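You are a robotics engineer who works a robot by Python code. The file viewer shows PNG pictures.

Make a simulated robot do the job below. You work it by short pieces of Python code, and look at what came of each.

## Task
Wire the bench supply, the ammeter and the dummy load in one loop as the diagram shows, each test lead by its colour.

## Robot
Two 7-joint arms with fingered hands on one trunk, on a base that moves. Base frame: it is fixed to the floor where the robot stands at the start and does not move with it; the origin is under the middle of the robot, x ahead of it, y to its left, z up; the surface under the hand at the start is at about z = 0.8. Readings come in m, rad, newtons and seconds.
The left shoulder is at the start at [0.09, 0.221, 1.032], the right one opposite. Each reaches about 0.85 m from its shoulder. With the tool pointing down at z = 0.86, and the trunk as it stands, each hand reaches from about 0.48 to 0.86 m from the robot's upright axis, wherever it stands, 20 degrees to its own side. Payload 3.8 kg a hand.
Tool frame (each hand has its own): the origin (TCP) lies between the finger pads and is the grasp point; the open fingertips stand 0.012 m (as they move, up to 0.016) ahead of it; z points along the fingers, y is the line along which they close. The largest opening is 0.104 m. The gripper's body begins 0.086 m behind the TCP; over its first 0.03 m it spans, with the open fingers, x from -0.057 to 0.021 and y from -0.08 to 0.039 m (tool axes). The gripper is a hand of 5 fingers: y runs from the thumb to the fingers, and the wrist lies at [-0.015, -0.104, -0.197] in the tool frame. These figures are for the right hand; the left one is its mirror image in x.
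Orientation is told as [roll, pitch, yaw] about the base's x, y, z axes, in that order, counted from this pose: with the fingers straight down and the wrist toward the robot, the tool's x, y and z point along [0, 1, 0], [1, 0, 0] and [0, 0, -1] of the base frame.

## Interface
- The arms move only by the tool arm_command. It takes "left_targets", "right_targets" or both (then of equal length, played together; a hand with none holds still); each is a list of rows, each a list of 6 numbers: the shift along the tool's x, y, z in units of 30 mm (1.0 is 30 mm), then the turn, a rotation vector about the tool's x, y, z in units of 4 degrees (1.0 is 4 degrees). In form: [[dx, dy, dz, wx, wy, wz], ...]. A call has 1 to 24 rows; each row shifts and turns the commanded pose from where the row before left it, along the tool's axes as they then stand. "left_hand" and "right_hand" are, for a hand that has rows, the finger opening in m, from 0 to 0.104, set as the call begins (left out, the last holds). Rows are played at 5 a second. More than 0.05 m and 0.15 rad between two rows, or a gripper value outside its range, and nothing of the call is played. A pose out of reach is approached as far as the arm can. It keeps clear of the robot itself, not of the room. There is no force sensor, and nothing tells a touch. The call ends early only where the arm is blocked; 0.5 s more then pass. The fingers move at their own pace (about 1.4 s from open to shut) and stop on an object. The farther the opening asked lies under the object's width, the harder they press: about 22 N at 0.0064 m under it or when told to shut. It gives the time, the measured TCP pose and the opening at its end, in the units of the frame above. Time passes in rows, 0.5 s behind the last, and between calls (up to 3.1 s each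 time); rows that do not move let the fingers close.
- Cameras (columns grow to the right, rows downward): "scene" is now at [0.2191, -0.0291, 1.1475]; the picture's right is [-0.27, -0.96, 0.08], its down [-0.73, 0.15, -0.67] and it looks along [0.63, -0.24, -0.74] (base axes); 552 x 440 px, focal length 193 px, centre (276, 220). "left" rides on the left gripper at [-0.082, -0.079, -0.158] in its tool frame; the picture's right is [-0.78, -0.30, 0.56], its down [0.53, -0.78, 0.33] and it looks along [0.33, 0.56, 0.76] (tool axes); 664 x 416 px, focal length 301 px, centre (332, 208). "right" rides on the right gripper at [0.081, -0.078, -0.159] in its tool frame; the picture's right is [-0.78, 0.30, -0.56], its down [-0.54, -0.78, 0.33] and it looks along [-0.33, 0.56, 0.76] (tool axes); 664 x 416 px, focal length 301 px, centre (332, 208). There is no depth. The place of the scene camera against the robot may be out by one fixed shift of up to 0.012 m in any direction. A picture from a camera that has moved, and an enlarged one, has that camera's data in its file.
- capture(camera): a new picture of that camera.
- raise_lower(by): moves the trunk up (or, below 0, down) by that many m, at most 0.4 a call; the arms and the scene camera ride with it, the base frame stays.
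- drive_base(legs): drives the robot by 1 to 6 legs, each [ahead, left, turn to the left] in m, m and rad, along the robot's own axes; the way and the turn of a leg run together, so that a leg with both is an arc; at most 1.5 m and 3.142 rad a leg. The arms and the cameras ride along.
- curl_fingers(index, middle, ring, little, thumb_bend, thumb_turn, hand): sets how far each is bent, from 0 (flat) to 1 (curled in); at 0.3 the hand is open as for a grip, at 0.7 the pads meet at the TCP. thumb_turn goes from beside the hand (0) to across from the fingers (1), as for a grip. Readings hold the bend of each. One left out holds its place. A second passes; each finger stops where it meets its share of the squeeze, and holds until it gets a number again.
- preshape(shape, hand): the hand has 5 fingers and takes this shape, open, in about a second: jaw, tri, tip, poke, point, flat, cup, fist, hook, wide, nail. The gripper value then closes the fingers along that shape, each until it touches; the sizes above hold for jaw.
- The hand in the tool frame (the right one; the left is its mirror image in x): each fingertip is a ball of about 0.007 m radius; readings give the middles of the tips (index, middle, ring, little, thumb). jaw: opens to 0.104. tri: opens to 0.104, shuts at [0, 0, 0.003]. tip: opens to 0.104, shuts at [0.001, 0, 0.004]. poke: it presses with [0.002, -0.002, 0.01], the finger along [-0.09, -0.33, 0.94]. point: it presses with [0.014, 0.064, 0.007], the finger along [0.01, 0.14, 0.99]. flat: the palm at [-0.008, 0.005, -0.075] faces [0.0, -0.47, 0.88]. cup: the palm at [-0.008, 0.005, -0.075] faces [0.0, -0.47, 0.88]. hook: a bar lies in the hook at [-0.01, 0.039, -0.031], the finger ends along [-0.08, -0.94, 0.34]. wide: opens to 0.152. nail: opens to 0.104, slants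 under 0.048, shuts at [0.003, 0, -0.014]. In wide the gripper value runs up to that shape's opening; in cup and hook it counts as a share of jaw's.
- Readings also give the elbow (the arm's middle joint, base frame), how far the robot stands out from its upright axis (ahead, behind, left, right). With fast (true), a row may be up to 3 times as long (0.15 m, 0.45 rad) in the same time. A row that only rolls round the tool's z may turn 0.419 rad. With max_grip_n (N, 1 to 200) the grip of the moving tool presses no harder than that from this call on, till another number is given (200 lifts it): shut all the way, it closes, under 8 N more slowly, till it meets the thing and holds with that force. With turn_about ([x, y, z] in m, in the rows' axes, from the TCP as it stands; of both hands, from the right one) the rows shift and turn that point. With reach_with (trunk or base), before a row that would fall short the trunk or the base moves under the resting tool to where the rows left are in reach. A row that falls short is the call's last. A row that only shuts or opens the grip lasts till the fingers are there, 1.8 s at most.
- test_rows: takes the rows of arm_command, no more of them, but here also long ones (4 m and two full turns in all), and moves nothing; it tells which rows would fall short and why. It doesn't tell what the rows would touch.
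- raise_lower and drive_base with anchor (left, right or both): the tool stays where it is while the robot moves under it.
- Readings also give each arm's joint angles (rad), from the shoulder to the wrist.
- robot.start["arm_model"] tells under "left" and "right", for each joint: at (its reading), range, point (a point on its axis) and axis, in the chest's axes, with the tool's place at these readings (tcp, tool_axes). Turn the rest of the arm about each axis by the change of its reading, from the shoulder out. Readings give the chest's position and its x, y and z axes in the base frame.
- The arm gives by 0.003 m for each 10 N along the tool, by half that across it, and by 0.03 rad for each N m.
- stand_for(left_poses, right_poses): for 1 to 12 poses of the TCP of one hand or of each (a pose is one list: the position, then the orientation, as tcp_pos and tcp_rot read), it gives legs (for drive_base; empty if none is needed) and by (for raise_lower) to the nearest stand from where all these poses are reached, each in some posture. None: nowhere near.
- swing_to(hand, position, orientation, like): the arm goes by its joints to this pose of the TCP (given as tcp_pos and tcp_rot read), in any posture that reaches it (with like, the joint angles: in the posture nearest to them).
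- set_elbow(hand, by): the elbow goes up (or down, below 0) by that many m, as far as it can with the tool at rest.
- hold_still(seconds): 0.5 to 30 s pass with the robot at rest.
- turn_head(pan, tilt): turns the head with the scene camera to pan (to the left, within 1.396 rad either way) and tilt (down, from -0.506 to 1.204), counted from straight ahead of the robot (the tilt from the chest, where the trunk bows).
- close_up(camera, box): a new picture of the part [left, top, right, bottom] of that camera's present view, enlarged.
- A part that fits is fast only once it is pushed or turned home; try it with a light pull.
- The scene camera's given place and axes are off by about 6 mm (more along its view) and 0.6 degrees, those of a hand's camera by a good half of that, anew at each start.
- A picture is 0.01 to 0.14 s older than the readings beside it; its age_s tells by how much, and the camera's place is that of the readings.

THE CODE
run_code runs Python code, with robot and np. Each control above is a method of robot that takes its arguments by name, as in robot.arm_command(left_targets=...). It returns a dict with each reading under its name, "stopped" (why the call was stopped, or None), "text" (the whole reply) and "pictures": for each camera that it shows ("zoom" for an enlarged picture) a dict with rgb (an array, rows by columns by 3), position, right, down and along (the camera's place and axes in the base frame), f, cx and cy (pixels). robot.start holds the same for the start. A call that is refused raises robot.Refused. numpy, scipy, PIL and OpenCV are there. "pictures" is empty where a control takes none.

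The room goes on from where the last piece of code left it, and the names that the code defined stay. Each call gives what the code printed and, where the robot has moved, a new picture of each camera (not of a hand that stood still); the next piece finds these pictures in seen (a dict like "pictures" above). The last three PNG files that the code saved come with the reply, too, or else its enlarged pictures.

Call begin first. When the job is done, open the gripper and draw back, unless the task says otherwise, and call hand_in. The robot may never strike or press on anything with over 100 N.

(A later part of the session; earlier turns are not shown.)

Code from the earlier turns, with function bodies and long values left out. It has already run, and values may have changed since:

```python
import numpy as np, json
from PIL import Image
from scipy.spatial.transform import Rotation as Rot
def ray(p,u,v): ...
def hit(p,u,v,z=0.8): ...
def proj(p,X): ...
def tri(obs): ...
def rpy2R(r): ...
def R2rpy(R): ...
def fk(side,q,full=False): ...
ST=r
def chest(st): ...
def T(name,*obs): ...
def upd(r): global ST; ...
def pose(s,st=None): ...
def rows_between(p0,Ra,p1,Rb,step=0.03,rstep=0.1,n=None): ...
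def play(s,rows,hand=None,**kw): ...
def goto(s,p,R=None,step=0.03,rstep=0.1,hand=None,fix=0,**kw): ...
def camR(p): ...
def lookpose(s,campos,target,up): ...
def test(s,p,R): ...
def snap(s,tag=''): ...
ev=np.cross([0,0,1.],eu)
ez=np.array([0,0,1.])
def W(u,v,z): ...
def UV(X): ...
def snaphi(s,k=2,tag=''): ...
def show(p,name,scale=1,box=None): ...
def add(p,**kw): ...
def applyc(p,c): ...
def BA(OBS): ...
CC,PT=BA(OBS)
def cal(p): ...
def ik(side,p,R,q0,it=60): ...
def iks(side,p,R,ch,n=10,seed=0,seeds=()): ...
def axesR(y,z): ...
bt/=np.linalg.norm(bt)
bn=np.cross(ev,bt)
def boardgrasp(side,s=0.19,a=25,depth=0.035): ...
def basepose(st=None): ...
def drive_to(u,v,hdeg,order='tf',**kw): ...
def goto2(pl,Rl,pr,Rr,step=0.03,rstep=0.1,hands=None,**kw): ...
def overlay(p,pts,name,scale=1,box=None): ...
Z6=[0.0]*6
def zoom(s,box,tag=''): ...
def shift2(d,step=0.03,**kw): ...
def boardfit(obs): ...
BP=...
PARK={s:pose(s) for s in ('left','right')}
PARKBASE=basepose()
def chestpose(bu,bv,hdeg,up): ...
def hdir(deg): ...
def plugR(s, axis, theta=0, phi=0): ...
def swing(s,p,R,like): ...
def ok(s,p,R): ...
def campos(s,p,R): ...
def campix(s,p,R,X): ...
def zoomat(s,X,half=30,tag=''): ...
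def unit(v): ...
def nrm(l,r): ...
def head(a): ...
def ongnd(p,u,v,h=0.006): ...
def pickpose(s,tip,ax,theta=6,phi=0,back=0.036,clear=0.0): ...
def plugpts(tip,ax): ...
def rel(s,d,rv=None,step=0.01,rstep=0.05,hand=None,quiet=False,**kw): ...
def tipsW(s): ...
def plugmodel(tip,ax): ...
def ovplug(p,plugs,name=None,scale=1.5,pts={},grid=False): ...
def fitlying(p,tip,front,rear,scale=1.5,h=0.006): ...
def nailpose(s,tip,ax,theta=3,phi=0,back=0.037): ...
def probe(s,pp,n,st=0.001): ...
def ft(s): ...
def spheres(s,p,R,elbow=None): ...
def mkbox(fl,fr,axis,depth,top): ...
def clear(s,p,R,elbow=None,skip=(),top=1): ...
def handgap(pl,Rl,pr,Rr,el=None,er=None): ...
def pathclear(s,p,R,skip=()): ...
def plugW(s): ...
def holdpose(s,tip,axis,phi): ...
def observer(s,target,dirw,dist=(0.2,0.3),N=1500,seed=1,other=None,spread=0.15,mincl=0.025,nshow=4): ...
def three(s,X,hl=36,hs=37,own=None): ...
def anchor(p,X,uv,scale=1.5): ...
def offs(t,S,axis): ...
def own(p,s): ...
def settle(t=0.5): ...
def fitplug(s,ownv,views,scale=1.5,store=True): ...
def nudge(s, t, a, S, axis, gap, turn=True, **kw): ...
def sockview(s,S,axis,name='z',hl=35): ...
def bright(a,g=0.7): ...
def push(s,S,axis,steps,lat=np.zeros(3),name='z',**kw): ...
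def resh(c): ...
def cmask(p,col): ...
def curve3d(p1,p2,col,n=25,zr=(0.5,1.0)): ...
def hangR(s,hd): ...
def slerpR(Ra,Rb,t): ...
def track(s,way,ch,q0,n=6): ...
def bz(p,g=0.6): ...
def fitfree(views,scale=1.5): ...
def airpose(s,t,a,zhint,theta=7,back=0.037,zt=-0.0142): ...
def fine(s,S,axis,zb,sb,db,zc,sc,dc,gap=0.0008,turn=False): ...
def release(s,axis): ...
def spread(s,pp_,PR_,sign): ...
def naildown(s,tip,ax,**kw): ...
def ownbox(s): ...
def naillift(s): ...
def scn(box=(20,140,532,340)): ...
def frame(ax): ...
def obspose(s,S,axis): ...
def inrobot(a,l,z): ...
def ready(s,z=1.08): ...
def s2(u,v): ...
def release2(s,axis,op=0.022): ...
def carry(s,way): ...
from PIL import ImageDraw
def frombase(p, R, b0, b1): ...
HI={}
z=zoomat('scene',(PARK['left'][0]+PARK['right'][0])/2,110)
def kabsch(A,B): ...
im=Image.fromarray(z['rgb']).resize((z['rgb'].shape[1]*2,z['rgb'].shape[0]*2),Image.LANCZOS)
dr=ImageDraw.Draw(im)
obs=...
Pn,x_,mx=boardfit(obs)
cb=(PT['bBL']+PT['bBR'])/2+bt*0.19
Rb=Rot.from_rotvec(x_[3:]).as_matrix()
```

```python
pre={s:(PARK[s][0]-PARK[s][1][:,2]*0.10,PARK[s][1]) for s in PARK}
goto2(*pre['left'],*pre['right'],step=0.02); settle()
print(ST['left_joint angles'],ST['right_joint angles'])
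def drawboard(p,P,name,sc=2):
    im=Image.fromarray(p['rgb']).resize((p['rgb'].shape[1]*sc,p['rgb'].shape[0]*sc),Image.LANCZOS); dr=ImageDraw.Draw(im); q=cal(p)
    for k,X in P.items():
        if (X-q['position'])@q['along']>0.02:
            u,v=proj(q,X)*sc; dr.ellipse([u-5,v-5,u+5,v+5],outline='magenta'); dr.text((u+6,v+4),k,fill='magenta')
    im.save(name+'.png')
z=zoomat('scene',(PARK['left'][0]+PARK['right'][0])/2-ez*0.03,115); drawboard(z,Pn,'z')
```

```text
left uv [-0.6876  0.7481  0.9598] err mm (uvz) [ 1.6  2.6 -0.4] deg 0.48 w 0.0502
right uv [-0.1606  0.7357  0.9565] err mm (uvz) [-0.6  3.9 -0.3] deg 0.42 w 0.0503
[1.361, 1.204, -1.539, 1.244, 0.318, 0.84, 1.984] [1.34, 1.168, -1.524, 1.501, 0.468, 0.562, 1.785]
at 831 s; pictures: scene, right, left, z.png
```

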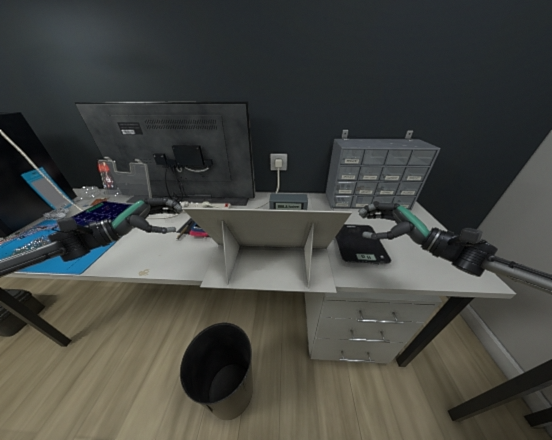

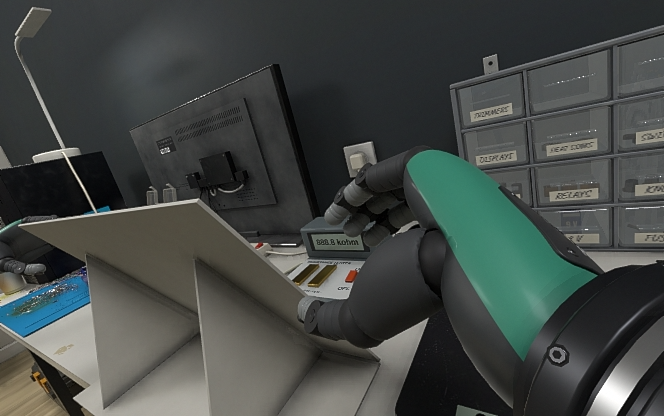

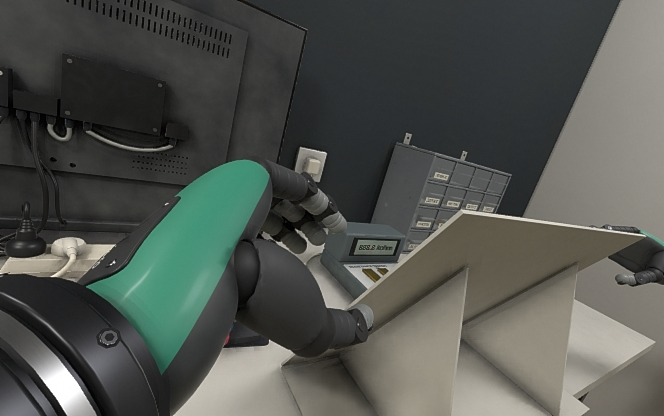

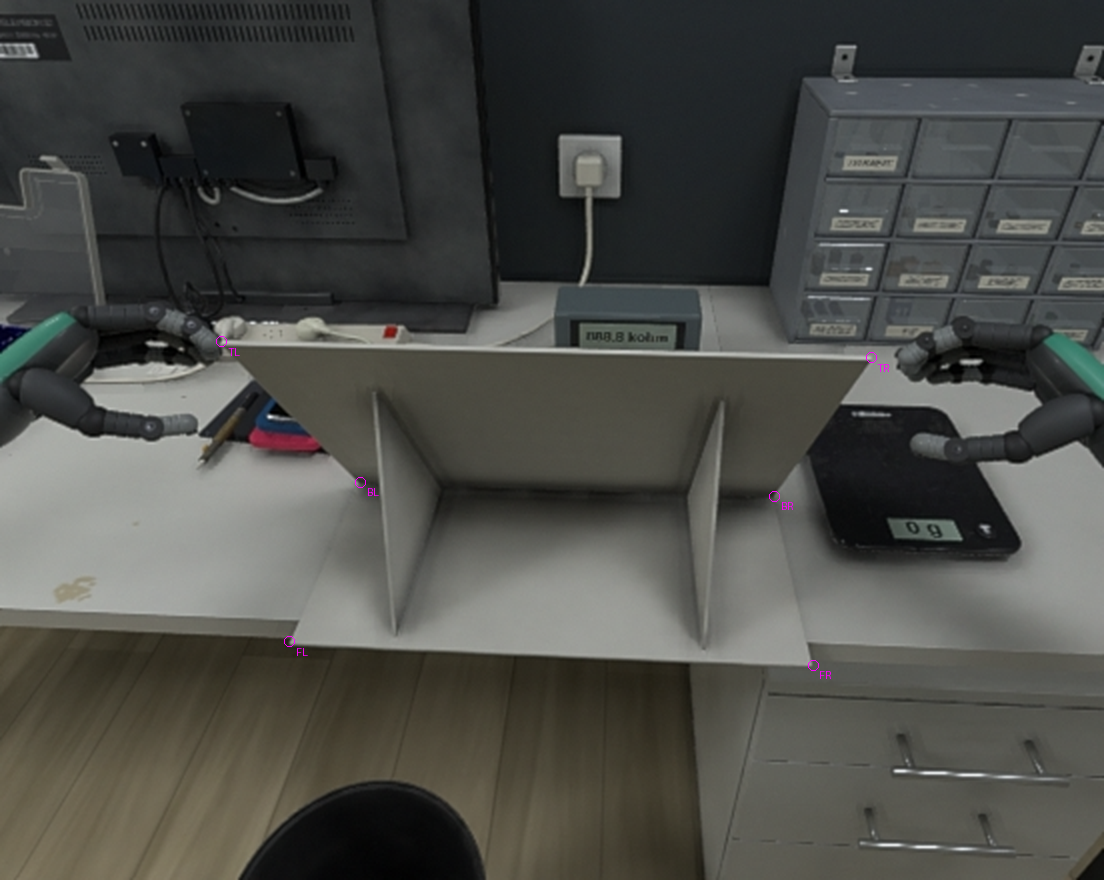

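```python
pl_=dict(seen['left']);pl_['cam']='left';pr_=dict(seen['right']);pr_['cam']='right'
obs=[(z,'TL',222/2,342/2),(z,'TR',871/2,358/2),(z,'FL',289/2,643/2),(z,'FR',812/2,666/2),(z,'BR',775/2,497/2),(pr_,'TR',200,199),(pl_,'TL',462,210),(pl_,'TR',645,235),(pr_,'BR',381,361)]
Pn,x_,mx=boardfit(obs); print({k:UV(v) for k,v in Pn.items()},mx,np.degrees(x_[3:]))
Rb=Rot.from_rotvec(x_[3:]).as_matrix(); G={}
for s in PARK:
    p,R=boardgrasp(s); G[s]=(cb+x_[:3]+Rb@(p-cb),Rb@R)
    print(s,UV(G[s][0]),np.round(PARK[s][1].T@(G[s][0]-PARK[s][0])*1000,1))
goto2(G['left'][0]-G['left'][1][:,2]*0.06,G['left'][1],G['right'][0]-G['right'][1][:,2]*0.06,G['right'][1],step=0.012)
goto2(*G['left'],*G['right'],step=0.008); settle()
for s in G:
    nb=Rb@bn; print(s,'tips from panel mm',np.round((tipsW(s)-G[s][0])@nb*1000,1),UV(pose(s)[0]-G[s][0]))
```

```text
{'TL': array([-0.6355,  0.7121,  1.0164]), 'TR': array([-0.2157,  0.6997,  1.0164]), 'BL': array([-0.631 ,  0.859 ,  0.7549]), 'BR': array([-0.2112,  0.8466,  0.7549]), 'FL': array([-0.6367,  0.6671,  0.7573]), 'FR': array([-0.2168,  0.6547,  0.7573])} 4.27000773822283 [-0.5185  0.9828 88.3017]
left [-0.5968  0.7643  0.9229] [-0.1  0.2  1.4]
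right [-0.2485  0.7515  0.9203] [ 1.4 -4.  -2.4]
left uv [-0.6529  0.7513  0.9442] err mm (uvz) [-1.4 -2.2 -0.8] deg 0.31 w 0.0502
right uv [-0.1945  0.7347  0.944 ] err mm (uvz) [ 0.  -2.7  1.6] deg 0.28 w 0.0503
left uv [-0.5947  0.7644  0.9235] err mm (uvz) [2.1 0.1 0.6] deg 0.43 w 0.0502
right uv [-0.2477  0.7523  0.9167] err mm (uvz) [ 0.8  0.9 -3.6] deg 0.41 w 0.0503
left tips from panel mm [ 32.3  32.3 -34. ] [ 0.0021 -0.0001  0.0003]
right tips from panel mm [ 30.9  30.8 -34.7] [ 0.0008  0.0009 -0.0036]
at 835 s; pictures: scene, right, left
```

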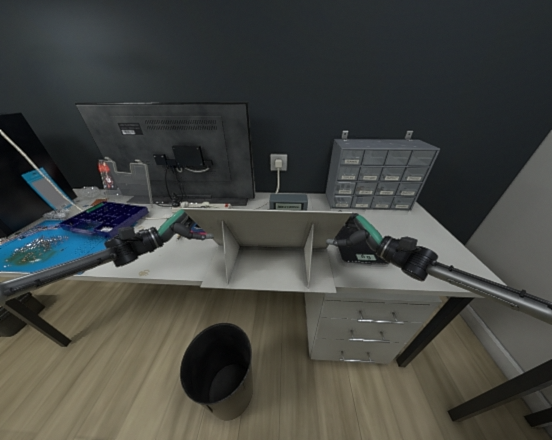

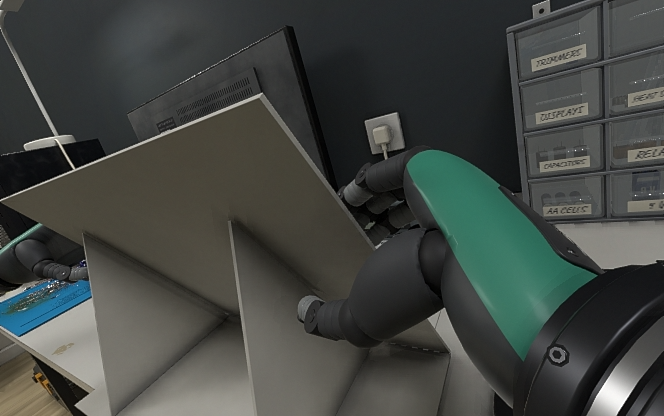

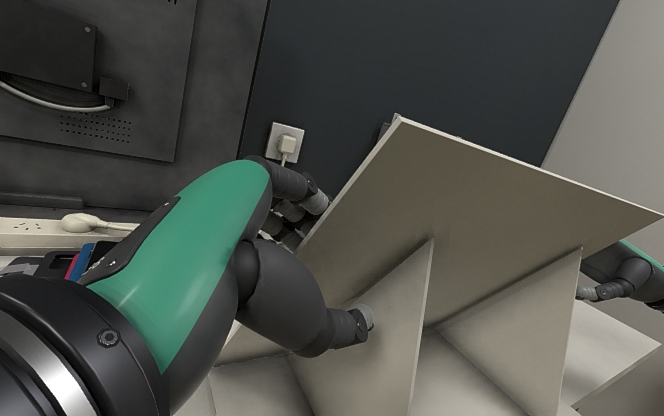

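```python
r=upd(robot.arm_command(left_targets=[Z6]*8,right_targets=[Z6]*8,left_hand=0.0,right_hand=0.0))
print(r['left_width'],r['right_width'],ft('left'),ft('right'))
shift2(ez*0.02+hdir(88.4)*0.005,step=0.004); shift2(ez*0.03,step=0.006); settle()
print(ST['left_width'],ST['right_width'])
z=zoomat('scene',(pose('left')[0]+pose('right')[0])/2-ez*0.03,115); drawboard(z,{},'z')
```

```text
0.0001 0.0014 [[-7.0, 2.3, 3.8], [10.1, 2.8, 4.4], [-0.9, -8.6, 3.3]] [[4.1, 7.1, 4.3], [-12.5, 7.3, 2.7], [0.1, -5.2, 2.0]]
left uv [-0.5961  0.7702  0.9418] err mm (uvz) [ 0.2  0.7 -0.2] deg 0.49 w 0.0001
right uv [-0.2499  0.7574  0.9362] err mm (uvz) [-1.6 -0.  -2.3] deg 0.38 w 0.0013
left uv [-0.5947  0.7697  0.9719] err mm (uvz) [ 1.4 -0.5  0.1] deg 0.16 w 0.0001
right uv [-0.2489  0.7585  0.9677] err mm (uvz) [1.  1.1 1.5] deg 0.21 w 0.0011
0.0001 0.0005
at 843 s; pictures: scene, right, left, z.png
```

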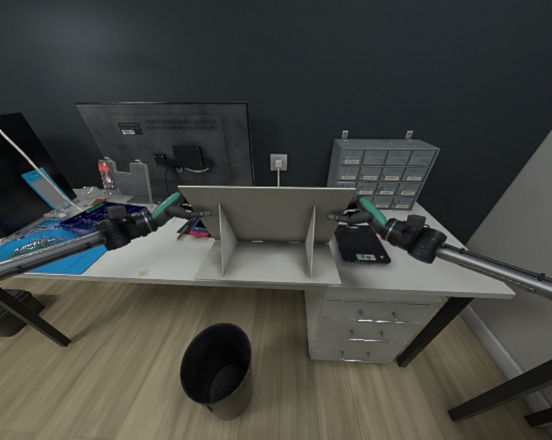

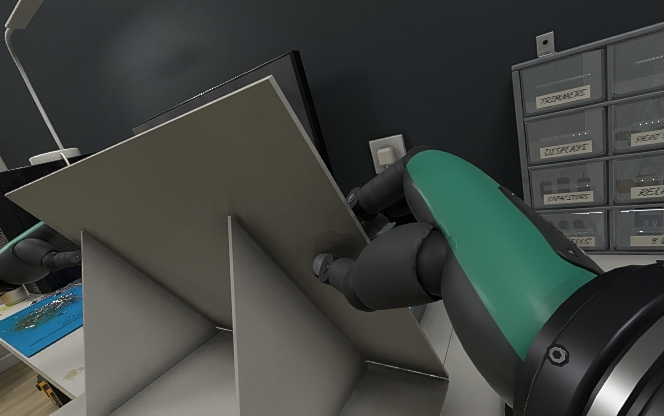

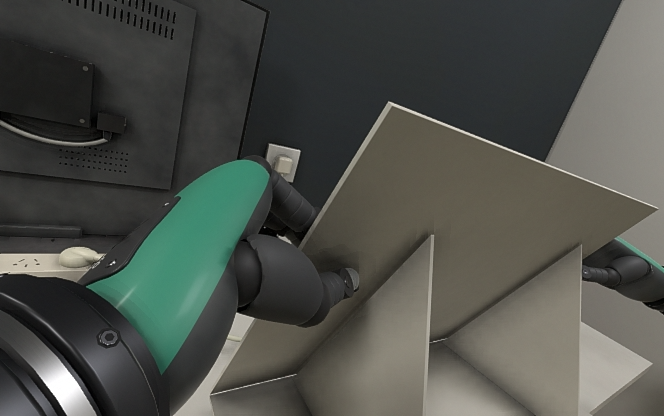

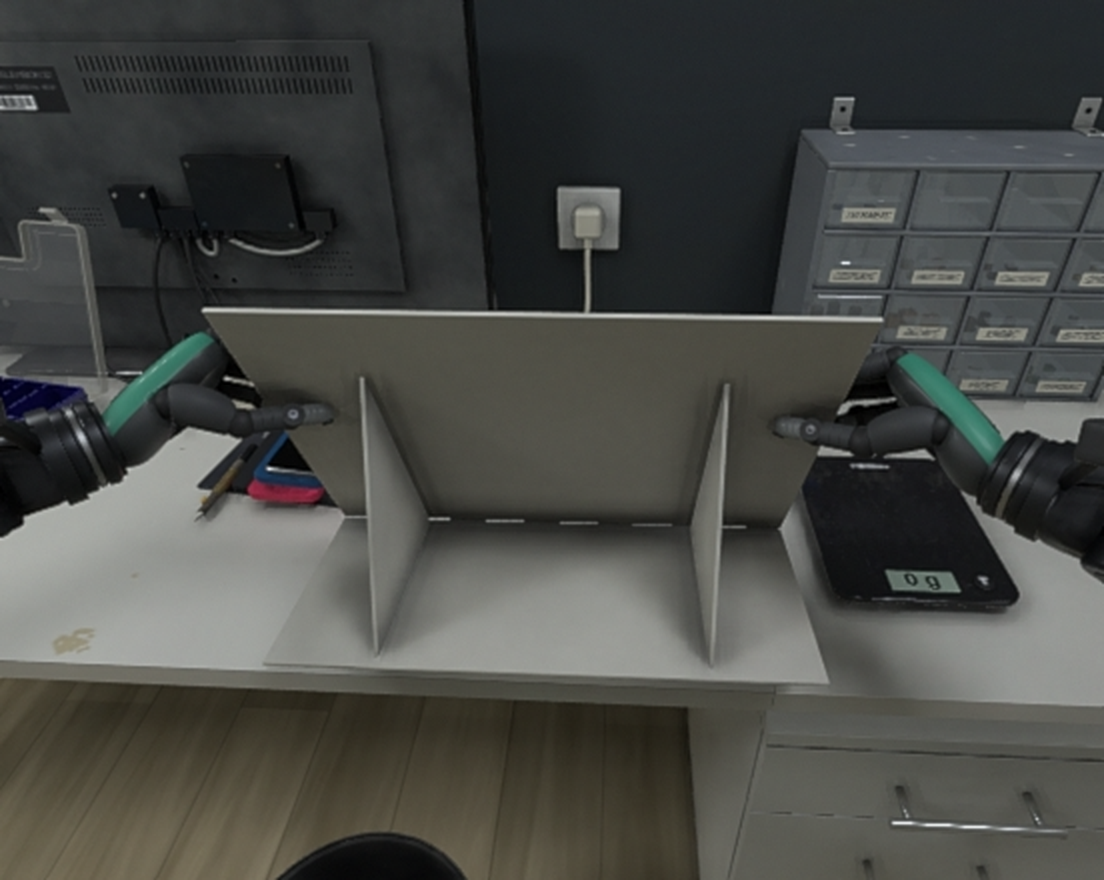

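```python
shift2(ez*0.105-hdir(88.4)*0.05,step=0.012)
print(ST['left_joint angles'],ST['right_joint angles'])
drive_to(-0.36,-0.02,88.4,order='ft'); print(ST['left_width'],ST['right_width'])
drive_to(-0.36,-0.02,45); print(ST['left_width'],ST['right_width'])
drive_to(-0.36,-0.02,1.0); settle(); print(ST['left_width'],ST['right_width'],UV(pose('left')[0]),UV(pose('right')[0]))
z=zoomat('scene',(pose('left')[0]+pose('right')[0])/2-ez*0.03,120); drawboard(z,{},'z')
```

```text
left uv [-0.5953  0.7185  1.0766] err mm (uvz) [ 1.4 -1.4 -0.5] deg 0.26 w 0.0001
right uv [-0.2491  0.7093  1.0723] err mm (uvz) [ 0.7  0.7 -0.3] deg 0.15 w 0.0012
[1.634, 1.349, -1.571, 1.724, 0.169, 0.449, 2.258] [1.644, 1.223, -1.593, 1.874, 0.508, 0.176, 1.909]
base [-0.3632 -0.0194 88.7792]
0.0001 0.0007
base [-0.3624 -0.0224 45.8646]
0.0001 0.0006
base [-0.3564 -0.0166  0.601 ]
0.0001 0.0003 [0.2271 0.2096 1.0764] [ 0.2301 -0.1385  1.0729]
at 854 s; pictures: scene, right, left, z.png
```

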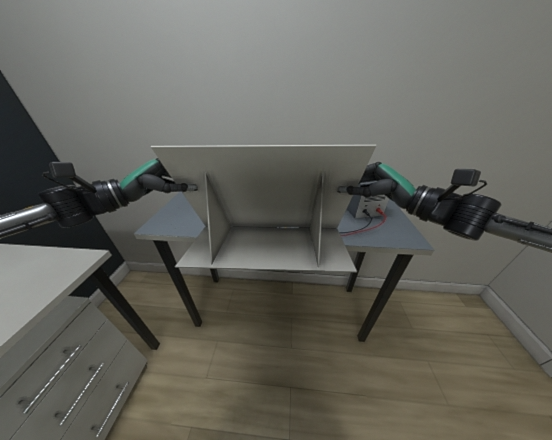

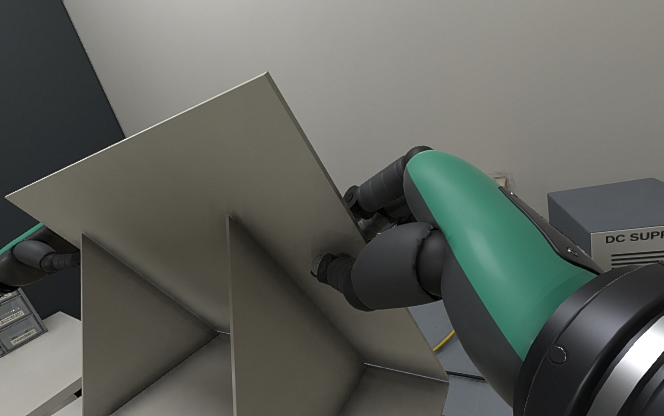

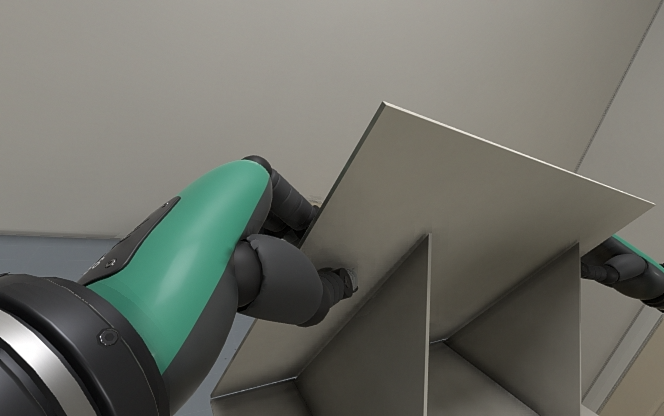

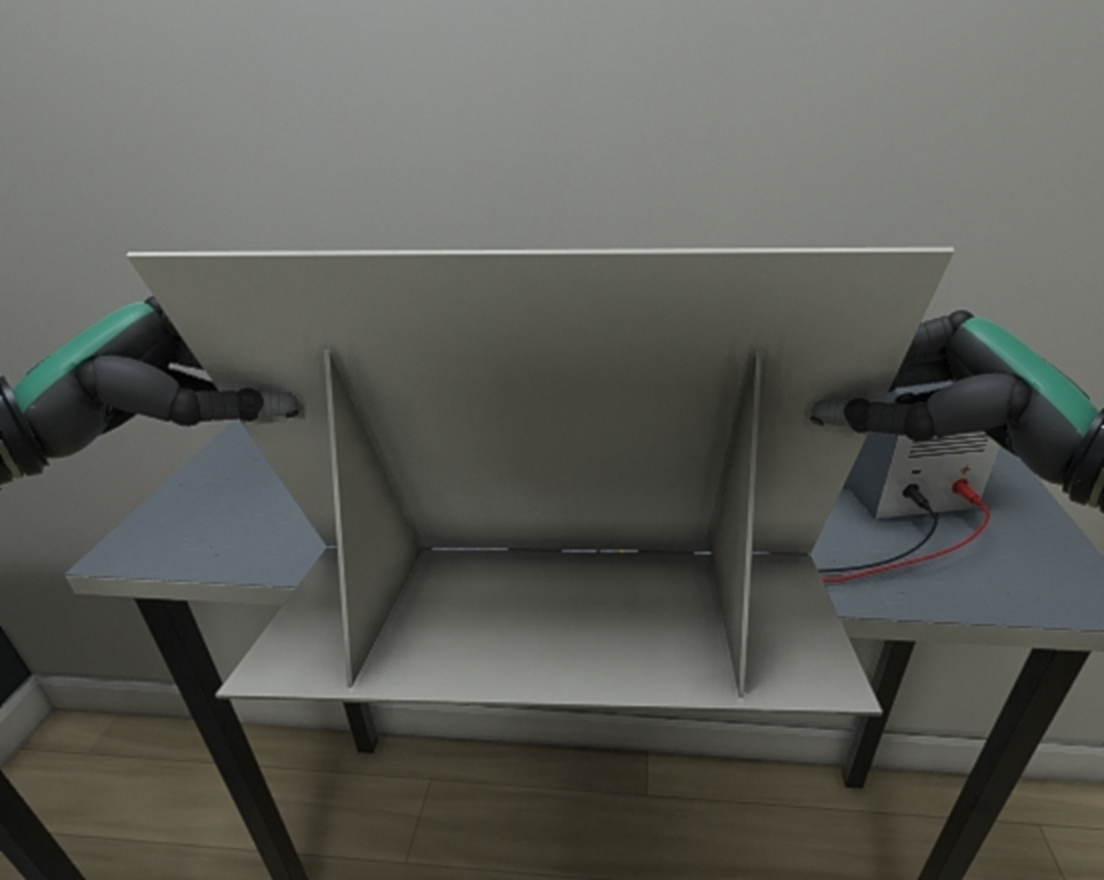

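```python
pl_=dict(seen['left']);pl_['cam']='left';pr_=dict(seen['right']);pr_['cam']='right'
obs=[(z,'TL',128/2,253/2),(z,'TR',953/2,248/2),(z,'FL',217/2,696/2),(z,'FR',881/2,714/2),(z,'BL',326/2,547/2),(z,'BR',811/2,555/2),(pr_,'TR',268,72),(pr_,'TL',6,197),(pr_,'BR',447,380),(pl_,'TL',384,102),(pl_,'TR',656,205),(pl_,'BL',211,398)]
Pn,x_,mx=boardfit(obs); print({k:UV(v) for k,v in Pn.items()},mx,np.degrees(UV(x_[3:])))
Pn2,x2,mx2=boardfit(obs[:6]); print({k:UV(v) for k,v in Pn2.items()},mx2,np.degrees(UV(x2[3:])))
mid=(pose('left')[0]+pose('right')[0])/2; print('foot from pinch',UV((Pn['BL']+Pn['BR'])/2-mid),'near edge',UV((Pn['FL']+Pn['FR'])/2-mid),basepose())
```

```text
{'TL': array([0.1842, 0.2479, 1.1746]), 'TR': array([ 0.189 , -0.1721,  1.1786]), 'BL': array([0.2994, 0.2463, 0.8976]), 'BR': array([ 0.3042, -0.1737,  0.9016]), 'FL': array([0.1091, 0.2444, 0.9225]), 'FR': array([ 0.1139, -0.1756,  0.9266])} 3.509277668497134 [-0.5934  7.7637  0.6138]
{'TL': array([0.185 , 0.2495, 1.1716]), 'TR': array([ 0.1874, -0.1704,  1.1767]), 'BL': array([0.3014, 0.2466, 0.8951]), 'BR': array([ 0.3037, -0.1734,  0.9002]), 'FL': array([0.1109, 0.2458, 0.9192]), 'FR': array([ 0.1132, -0.1741,  0.9244])} 1.6083945052735373 [-0.7231  7.5257  0.2767]
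foot from pinch [ 0.0732  0.0008 -0.1751] near edge [-0.1171 -0.0012 -0.1501] [-0.3563 -0.0165  0.601 ]
at 854 s; pictures: none, as the robot has not moved
```

```python
FOOT=np.array([0.0732,0.0008,-0.1751])
def pinch(): return UV((pose('left')[0]+pose('right')[0])/2)
drive_to(-0.135,-0.005,0.1); settle(); print(pinch(),UV(pose('left')[0]),UV(pose('right')[0]))
def boardto(foot,step=0.006,level=False):
    d=np.array(foot)-FOOT-pinch(); D=W(*d)
    (a,A),(b,B)=pose('left'),pose('right'); r=goto2(a+D,A,b+D,B,step=step); print('foot now',pinch()+FOOT); return r
for s in ('left','right'):
    p,R=pose(s); D=W(*(np.array([0.559,0.0405,0.807])-FOOT-pinch())); print(s,clear(s,p+D,R,top=1)[:3],test(s,p+D,R)[:25])
boardto([0.547,0.0405,0.868],step=0.008); settle()
z=zoomat('scene',(pose('left')[0]+pose('right')[0])/2-ez*0.03,120); drawboard(z,{},'z')
```

```text
base [-0.1328 -0.007  -0.3158]
[0.4543 0.0399 1.0749] [0.4546 0.2135 1.0773] [ 0.454  -0.1337  1.0724]
left [(0.1441, 'table', 'w3'), (0.1752, 'load', 'idxDIP'), (0.2799, 'wall', 'litMCP')] every row is in reach
lef
right [(0.057, 'sup', 'palm2'), (0.1167, 'amm', 'litMCP'), (0.1401, 'table', 'w3')] every row is in reach
rig
left uv [0.4723 0.2135 1.0454] err mm (uvz) [-1.8  0.3 -0.1] deg 0.0 w 0.0001
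right uv [ 0.4725 -0.134   1.0406] err mm (uvz) [-1.  -0.1 -0. ] deg 0.12 w 0.0003
foot now [0.5456 0.0406 0.8679]
at 859 s; pictures: scene, right, left, z.png
```

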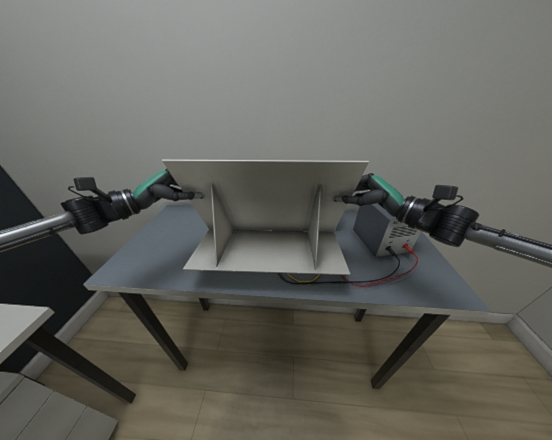

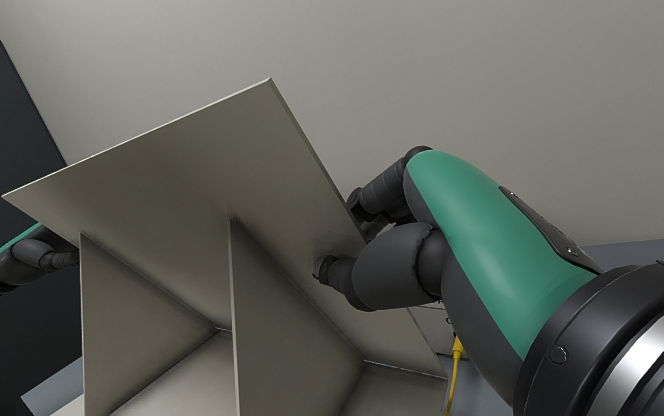

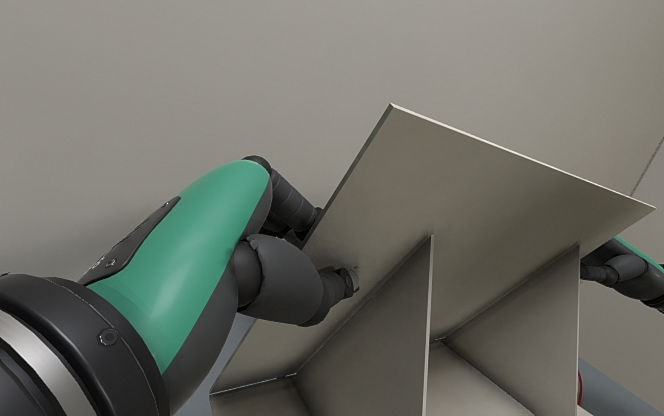

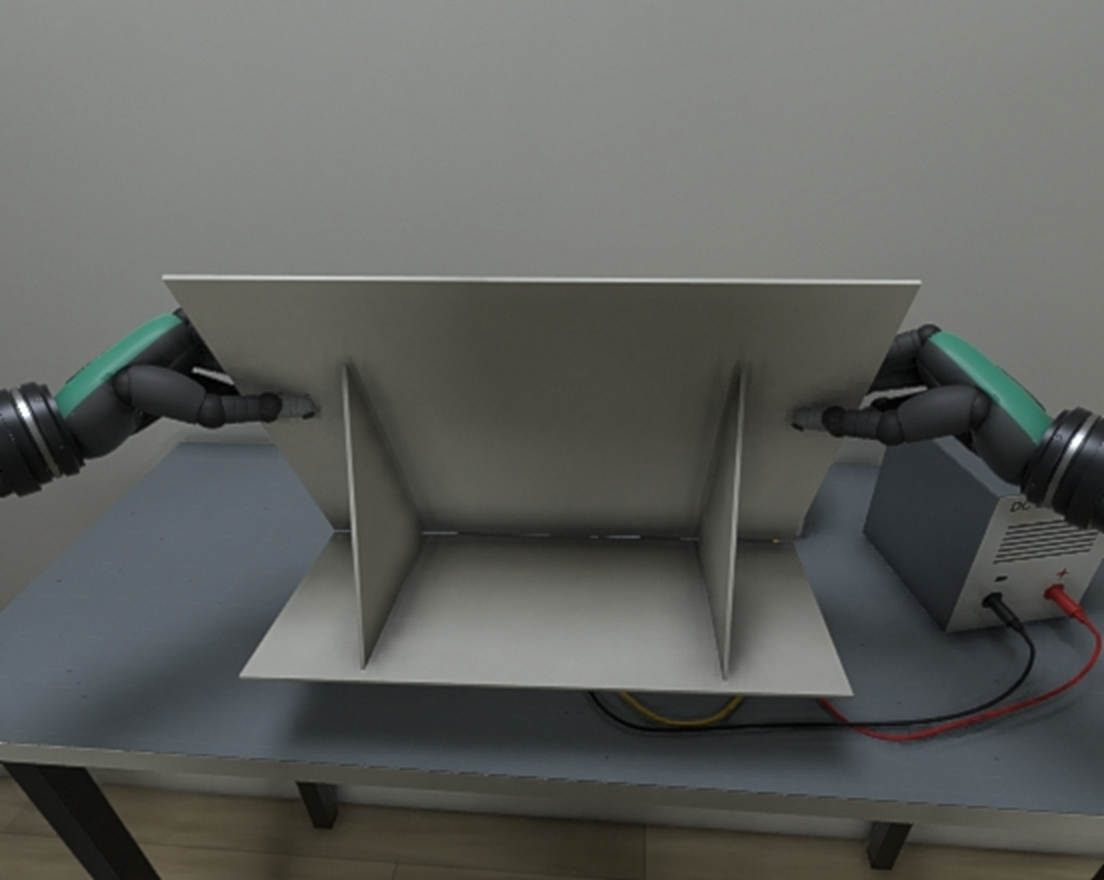

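```python
pl_=dict(seen['left']);pl_['cam']='left';pr_=dict(seen['right']);pr_['cam']='right'
obs=[(z,'TL',163/2,275/2),(z,'TR',921/2,281/2),(z,'FL',239/2,677/2),(z,'FR',853/2,696/2),(z,'BL',333/2,531/2),(z,'BR',795/2,542/2),(pr_,'TR',269,78),(pr_,'TL',2,196),(pr_,'BR',447,379),(pl_,'TL',391,103),(pl_,'TR',657,209),(pl_,'BL',210,394)]
Pn,x_,mx=boardfit(obs); print({k:UV(v) for k,v in Pn.items()},mx,np.degrees(UV(x_[3:])))
FOOT=UV((Pn['BL']+Pn['BR'])/2)-pinch(); print(FOOT)
boardto([0.547,0.052,0.850],step=0.005)
boardto([0.547,0.052,0.822],step=0.003); settle()
i1=zoom('right',[380,280,560,400])['rgb']
boardto([0.558,0.052,0.816],step=0.002); settle()
i2=zoom('right',[380,280,560,400])['rgb']
show(bright(np.hstack([i1,i2]),0.7),'zz')
z=zoomat('scene',(pose('left')[0]+pose('right')[0])/2-ez*0.03,120); drawboard(z,{},'z')
```

```text
{'TL': array([0.4276, 0.2525, 1.144 ]), 'TR': array([ 0.4269, -0.1675,  1.1439]), 'BL': array([0.5481, 0.2522, 0.8693]), 'BR': array([ 0.5474, -0.1678,  0.8692]), 'FL': array([0.3573, 0.2525, 0.8905]), 'FR': array([ 0.3566, -0.1675,  0.8904])} 2.3628764487434637 [ 0.0178  6.6546 -0.0904]
[ 0.0753  0.0025 -0.1737]
left uv [0.4724 0.2239 1.0269] err mm (uvz) [0.8 0.6 0.8] deg 0.21 w 0.0001
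right uv [ 0.472  -0.1239  1.0225] err mm (uvz) [0.1 0.3 1.2] deg 0.2 w 0.0
foot now [0.5475 0.0525 0.851 ]
left uv [0.4736 0.2238 0.9956] err mm (uvz) [ 1.6  0.4 -2.3] deg 0.0 w 0.0001
right uv [ 0.4734 -0.1241  0.9932] err mm (uvz) [ 1.9  0.3 -0.3] deg 0.31 w 0.0
foot now [0.5488 0.0523 0.8207]
left uv [0.4832 0.2223 0.9913] err mm (uvz) [ 0.4 -1.2  0.4] deg 0.26 w 0.0001
right uv [ 0.4813 -0.1247  0.9895] err mm (uvz) [-1.3 -0.3  1.1] deg 0.23 w 0.0
foot now [0.5575 0.0513 0.8167]
at 866 s; pictures: scene, right, left, zz.png, z.png
```

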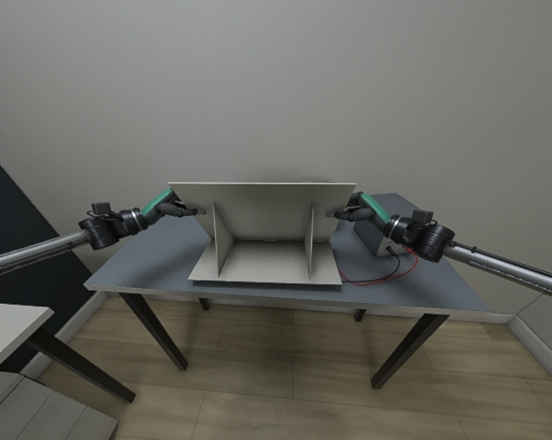

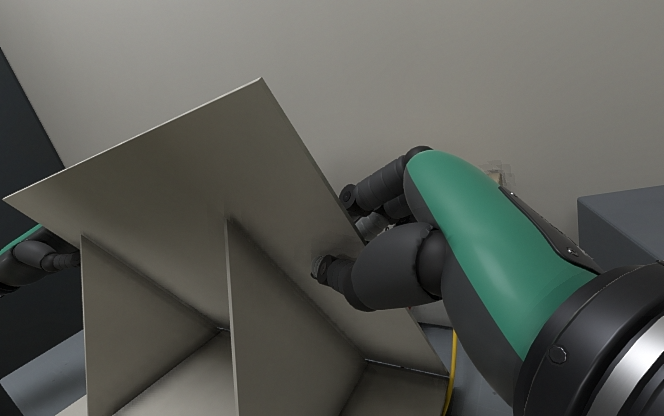

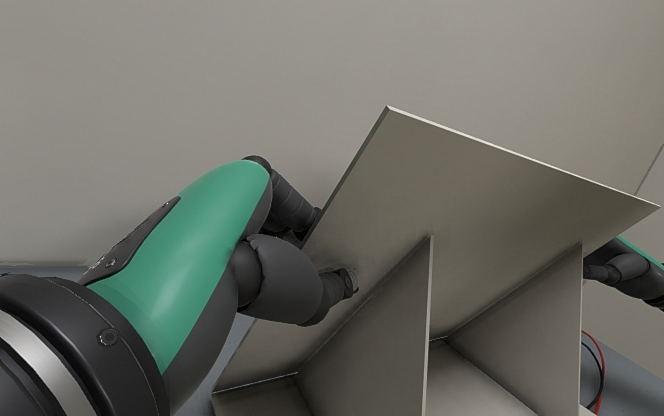

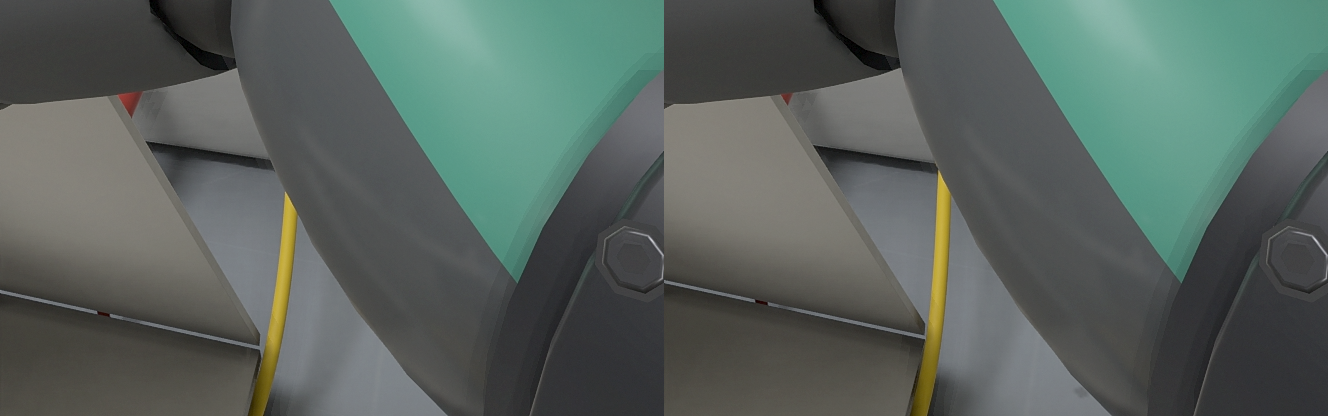

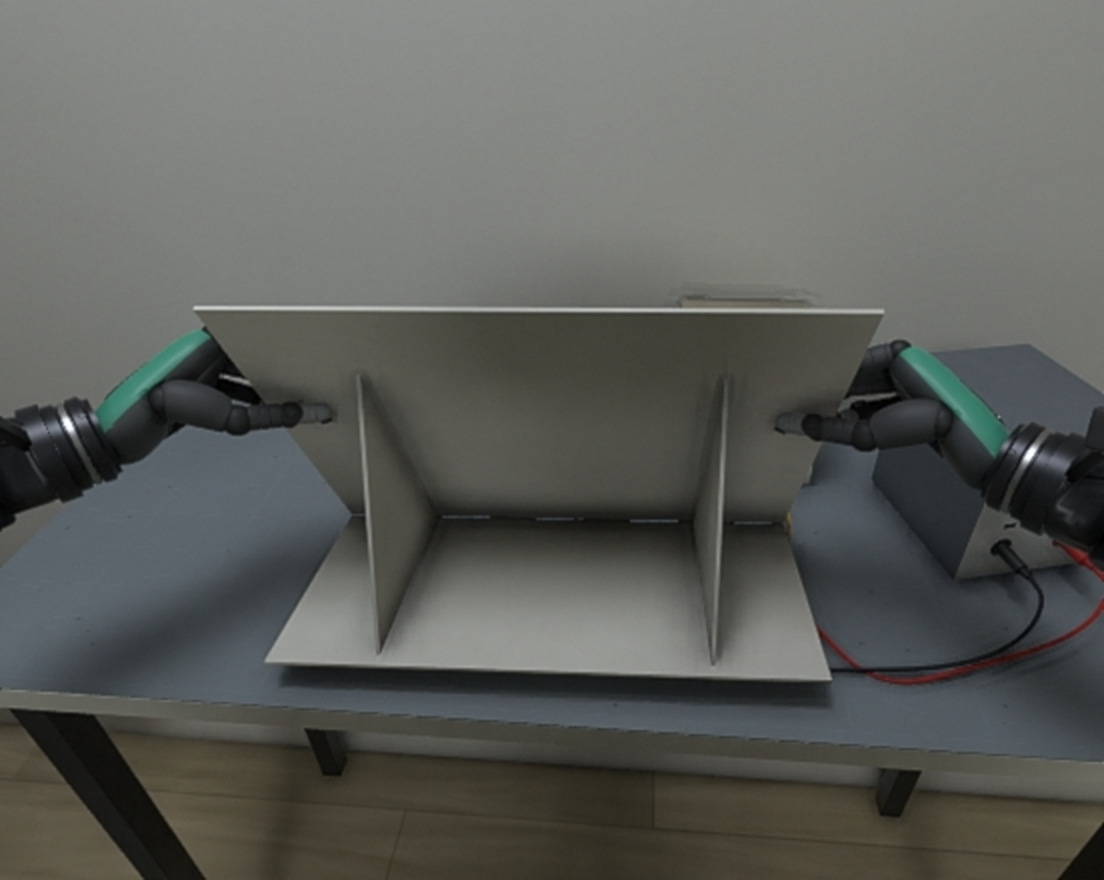

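```python
boardto([0.558,0.052,0.8115],step=0.002)
def pinchto(x,step=0.002):
    D=W(*(np.array(x)-pinch())); (a,A),(b,B)=pose('left'),pose('right'); return goto2(a+D,A,b+D,B,step=step)
pv=pinch()[1]
pinchto([0.473,pv,0.9805]); pinchto([0.4635,pv,0.9755]); settle()
z=zoomat('scene',(pose('left')[0]+pose('right')[0])/2-ez*0.03,120)
Pt={k:X+W(-0.031,0.0115,0.004) for k,X in BP.items()}
drawboard(z,Pt,'z'); print(pinch(),ST['left_width'],ST['right_width'])
```

```text
left uv [0.4836 0.2238 0.987 ] err mm (uvz) [-0.1  0.8  1. ] deg 0.11 w 0.0001
right uv [ 0.4821 -0.1246  0.9848] err mm (uvz) [ 0.3 -0.6  0.4] deg 0.21 w 0.0003
foot now [0.5581 0.0521 0.8122]
left uv [0.4745 0.223  0.9826] err mm (uvz) [ 0.7 -0.8  1. ] deg 0.18 w 0.0001
right uv [ 0.4706 -0.1235  0.9804] err mm (uvz) [-1.6  1.1  1. ] deg 0.32 w 0.0003
left uv [0.4619 0.2234 0.9792] err mm (uvz) [-3.6  0.5  2.6] deg 0.38 w 0.0001
right uv [ 0.4612 -0.1238  0.9766] err mm (uvz) [-0.4 -0.2  2.2] deg 0.3 w 0.0005
[0.4613 0.0502 0.978 ] 0.0001 0.0005
at 871 s; pictures: scene, right, left, z.png
```

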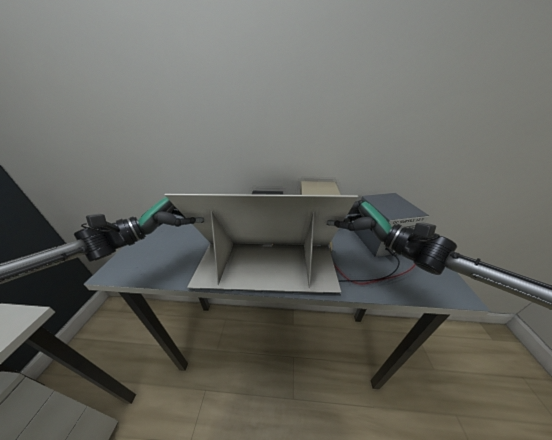

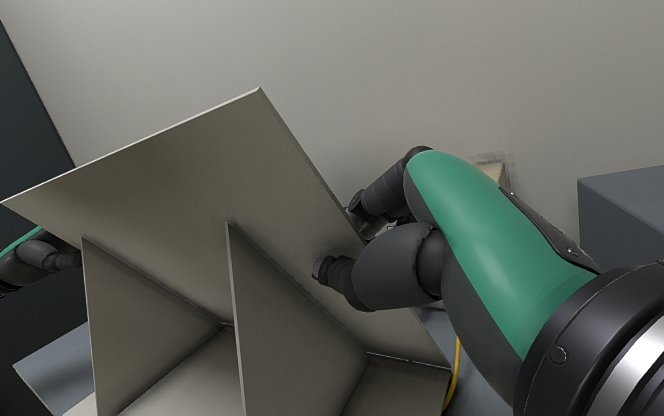

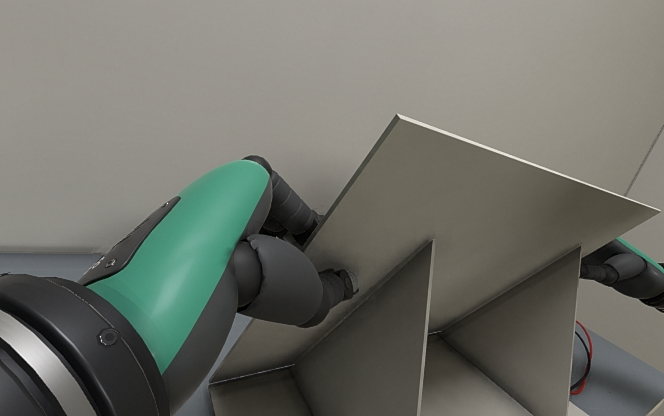

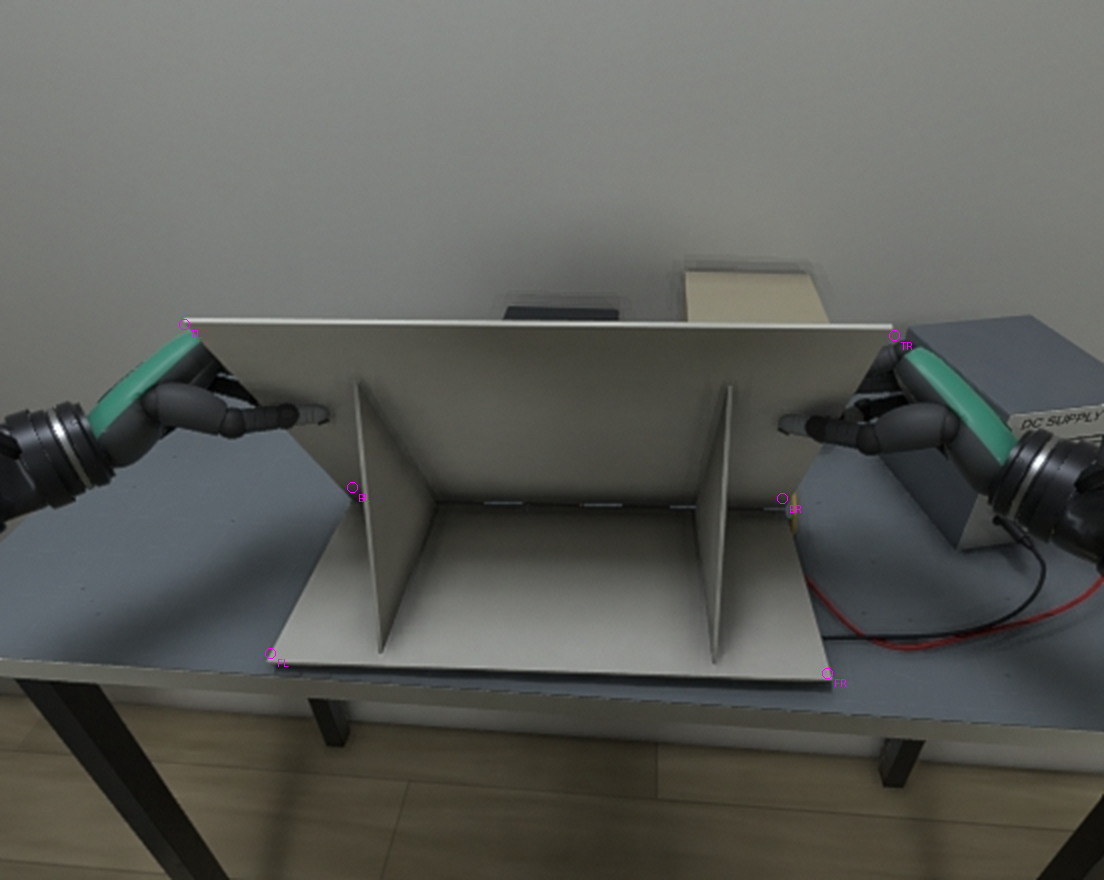

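```python
def bfit(z,sc,r,l):
    pl_=dict(seen['left']);pl_['cam']='left';pr_=dict(seen['right']);pr_['cam']='right'
    obs=[(z,k,u/2,v/2) for k,(u,v) in sc.items()]+[(pr_,k,u,v) for k,(u,v) in r.items()]+[(pl_,k,u,v) for k,(u,v) in l.items()]
    Pn,x_,mx=boardfit(obs); print({k:UV(v) for k,v in Pn.items()},'res',mx,'rot',np.degrees(UV(x_[3:])))
    print('shift mm',{k:np.round(UV(Pn[k]-BP[k])*1000).tolist() for k in Pn}); return Pn,x_
Pn,x_=bfit(z,{'TL':(185,319),'TR':(893,326),'FL':(267,661),'FR':(832,681),'BL':(351,500),'BR':(787,510)},{'TR':(259,87),'TL':(0,202),'BR':(451,369)},{'TL':(398,114),'TR':(662,212),'BL':(208,383)})
```

```text
{'TL': array([0.4088, 0.2632, 1.0741]), 'TR': array([ 0.4078, -0.1568,  1.0766]), 'BL': array([0.5458, 0.2611, 0.8072]), 'BR': array([ 0.5448, -0.1589,  0.8097]), 'FL': array([0.3541, 0.2616, 0.8169]), 'FR': array([ 0.353 , -0.1584,  0.8194])} res 2.4328335124742466 rot [-0.3335  3.1755 -0.1469]
shift mm {'TL': [-29.0, 13.0, 8.0], 'TR': [-30.0, 13.0, 11.0], 'BL': [-43.0, 11.0, 0.0], 'BR': [-44.0, 11.0, 3.0], 'FL': [-43.0, 11.0, 11.0], 'FR': [-44.0, 11.0, 13.0]}
at 871 s; pictures: none, as the robot has not moved
```

```python
def roll2(deg,d=np.zeros(3),step=0.003):
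    Rm=Rot.from_rotvec(ev*np.radians(deg)).as_matrix(); (a,A),(b,B)=pose('left'),pose('right'); m=(a+b)/2
    return goto2(m+Rm@(a-m)+d,Rm@A,m+Rm@(b-m)+d,Rm@B,step=step,rstep=0.015)
roll2(0,ez*0.009); roll2(-7); settle()
print(ST['left_joint angles'],ST['right_joint angles'],clear('right',*pose('right'))[:2])
z=zoomat('scene',(pose('left')[0]+pose('right')[0])/2-ez*0.03,120); drawboard(z,Pt,'z'); print(pinch(),ST['left_width'],ST['right_width'])
```

```text
left uv [0.4648 0.2242 0.9813] err mm (uvz) [ 2.9 -0.1 -7.3] deg 0.31 w 0.0001
right uv [ 0.4642 -0.1237  0.9826] err mm (uvz) [ 3.4  0.1 -2.8] deg 0.4 w 0.0
left uv [0.4639 0.2234 0.9847] err mm (uvz) [-1.  -0.8  3.4] deg 0.18 w 0.0001
right uv [ 0.4634 -0.1235  0.9796] err mm (uvz) [-0.7  0.2 -3. ] deg 0.37 w 0.0
[1.26, 1.246, -1.412, 1.56, 0.466, 0.623, 1.73] [1.115, 1.089, -1.244, 1.733, 0.648, 0.319, 1.435] [(0.0741, 'sup', 'palm2'), (0.1247, 'table', 'w3')]
[0.4637 0.0499 0.9822] 0.0001 0.0
at 875 s; pictures: scene, right, left, z.png
```

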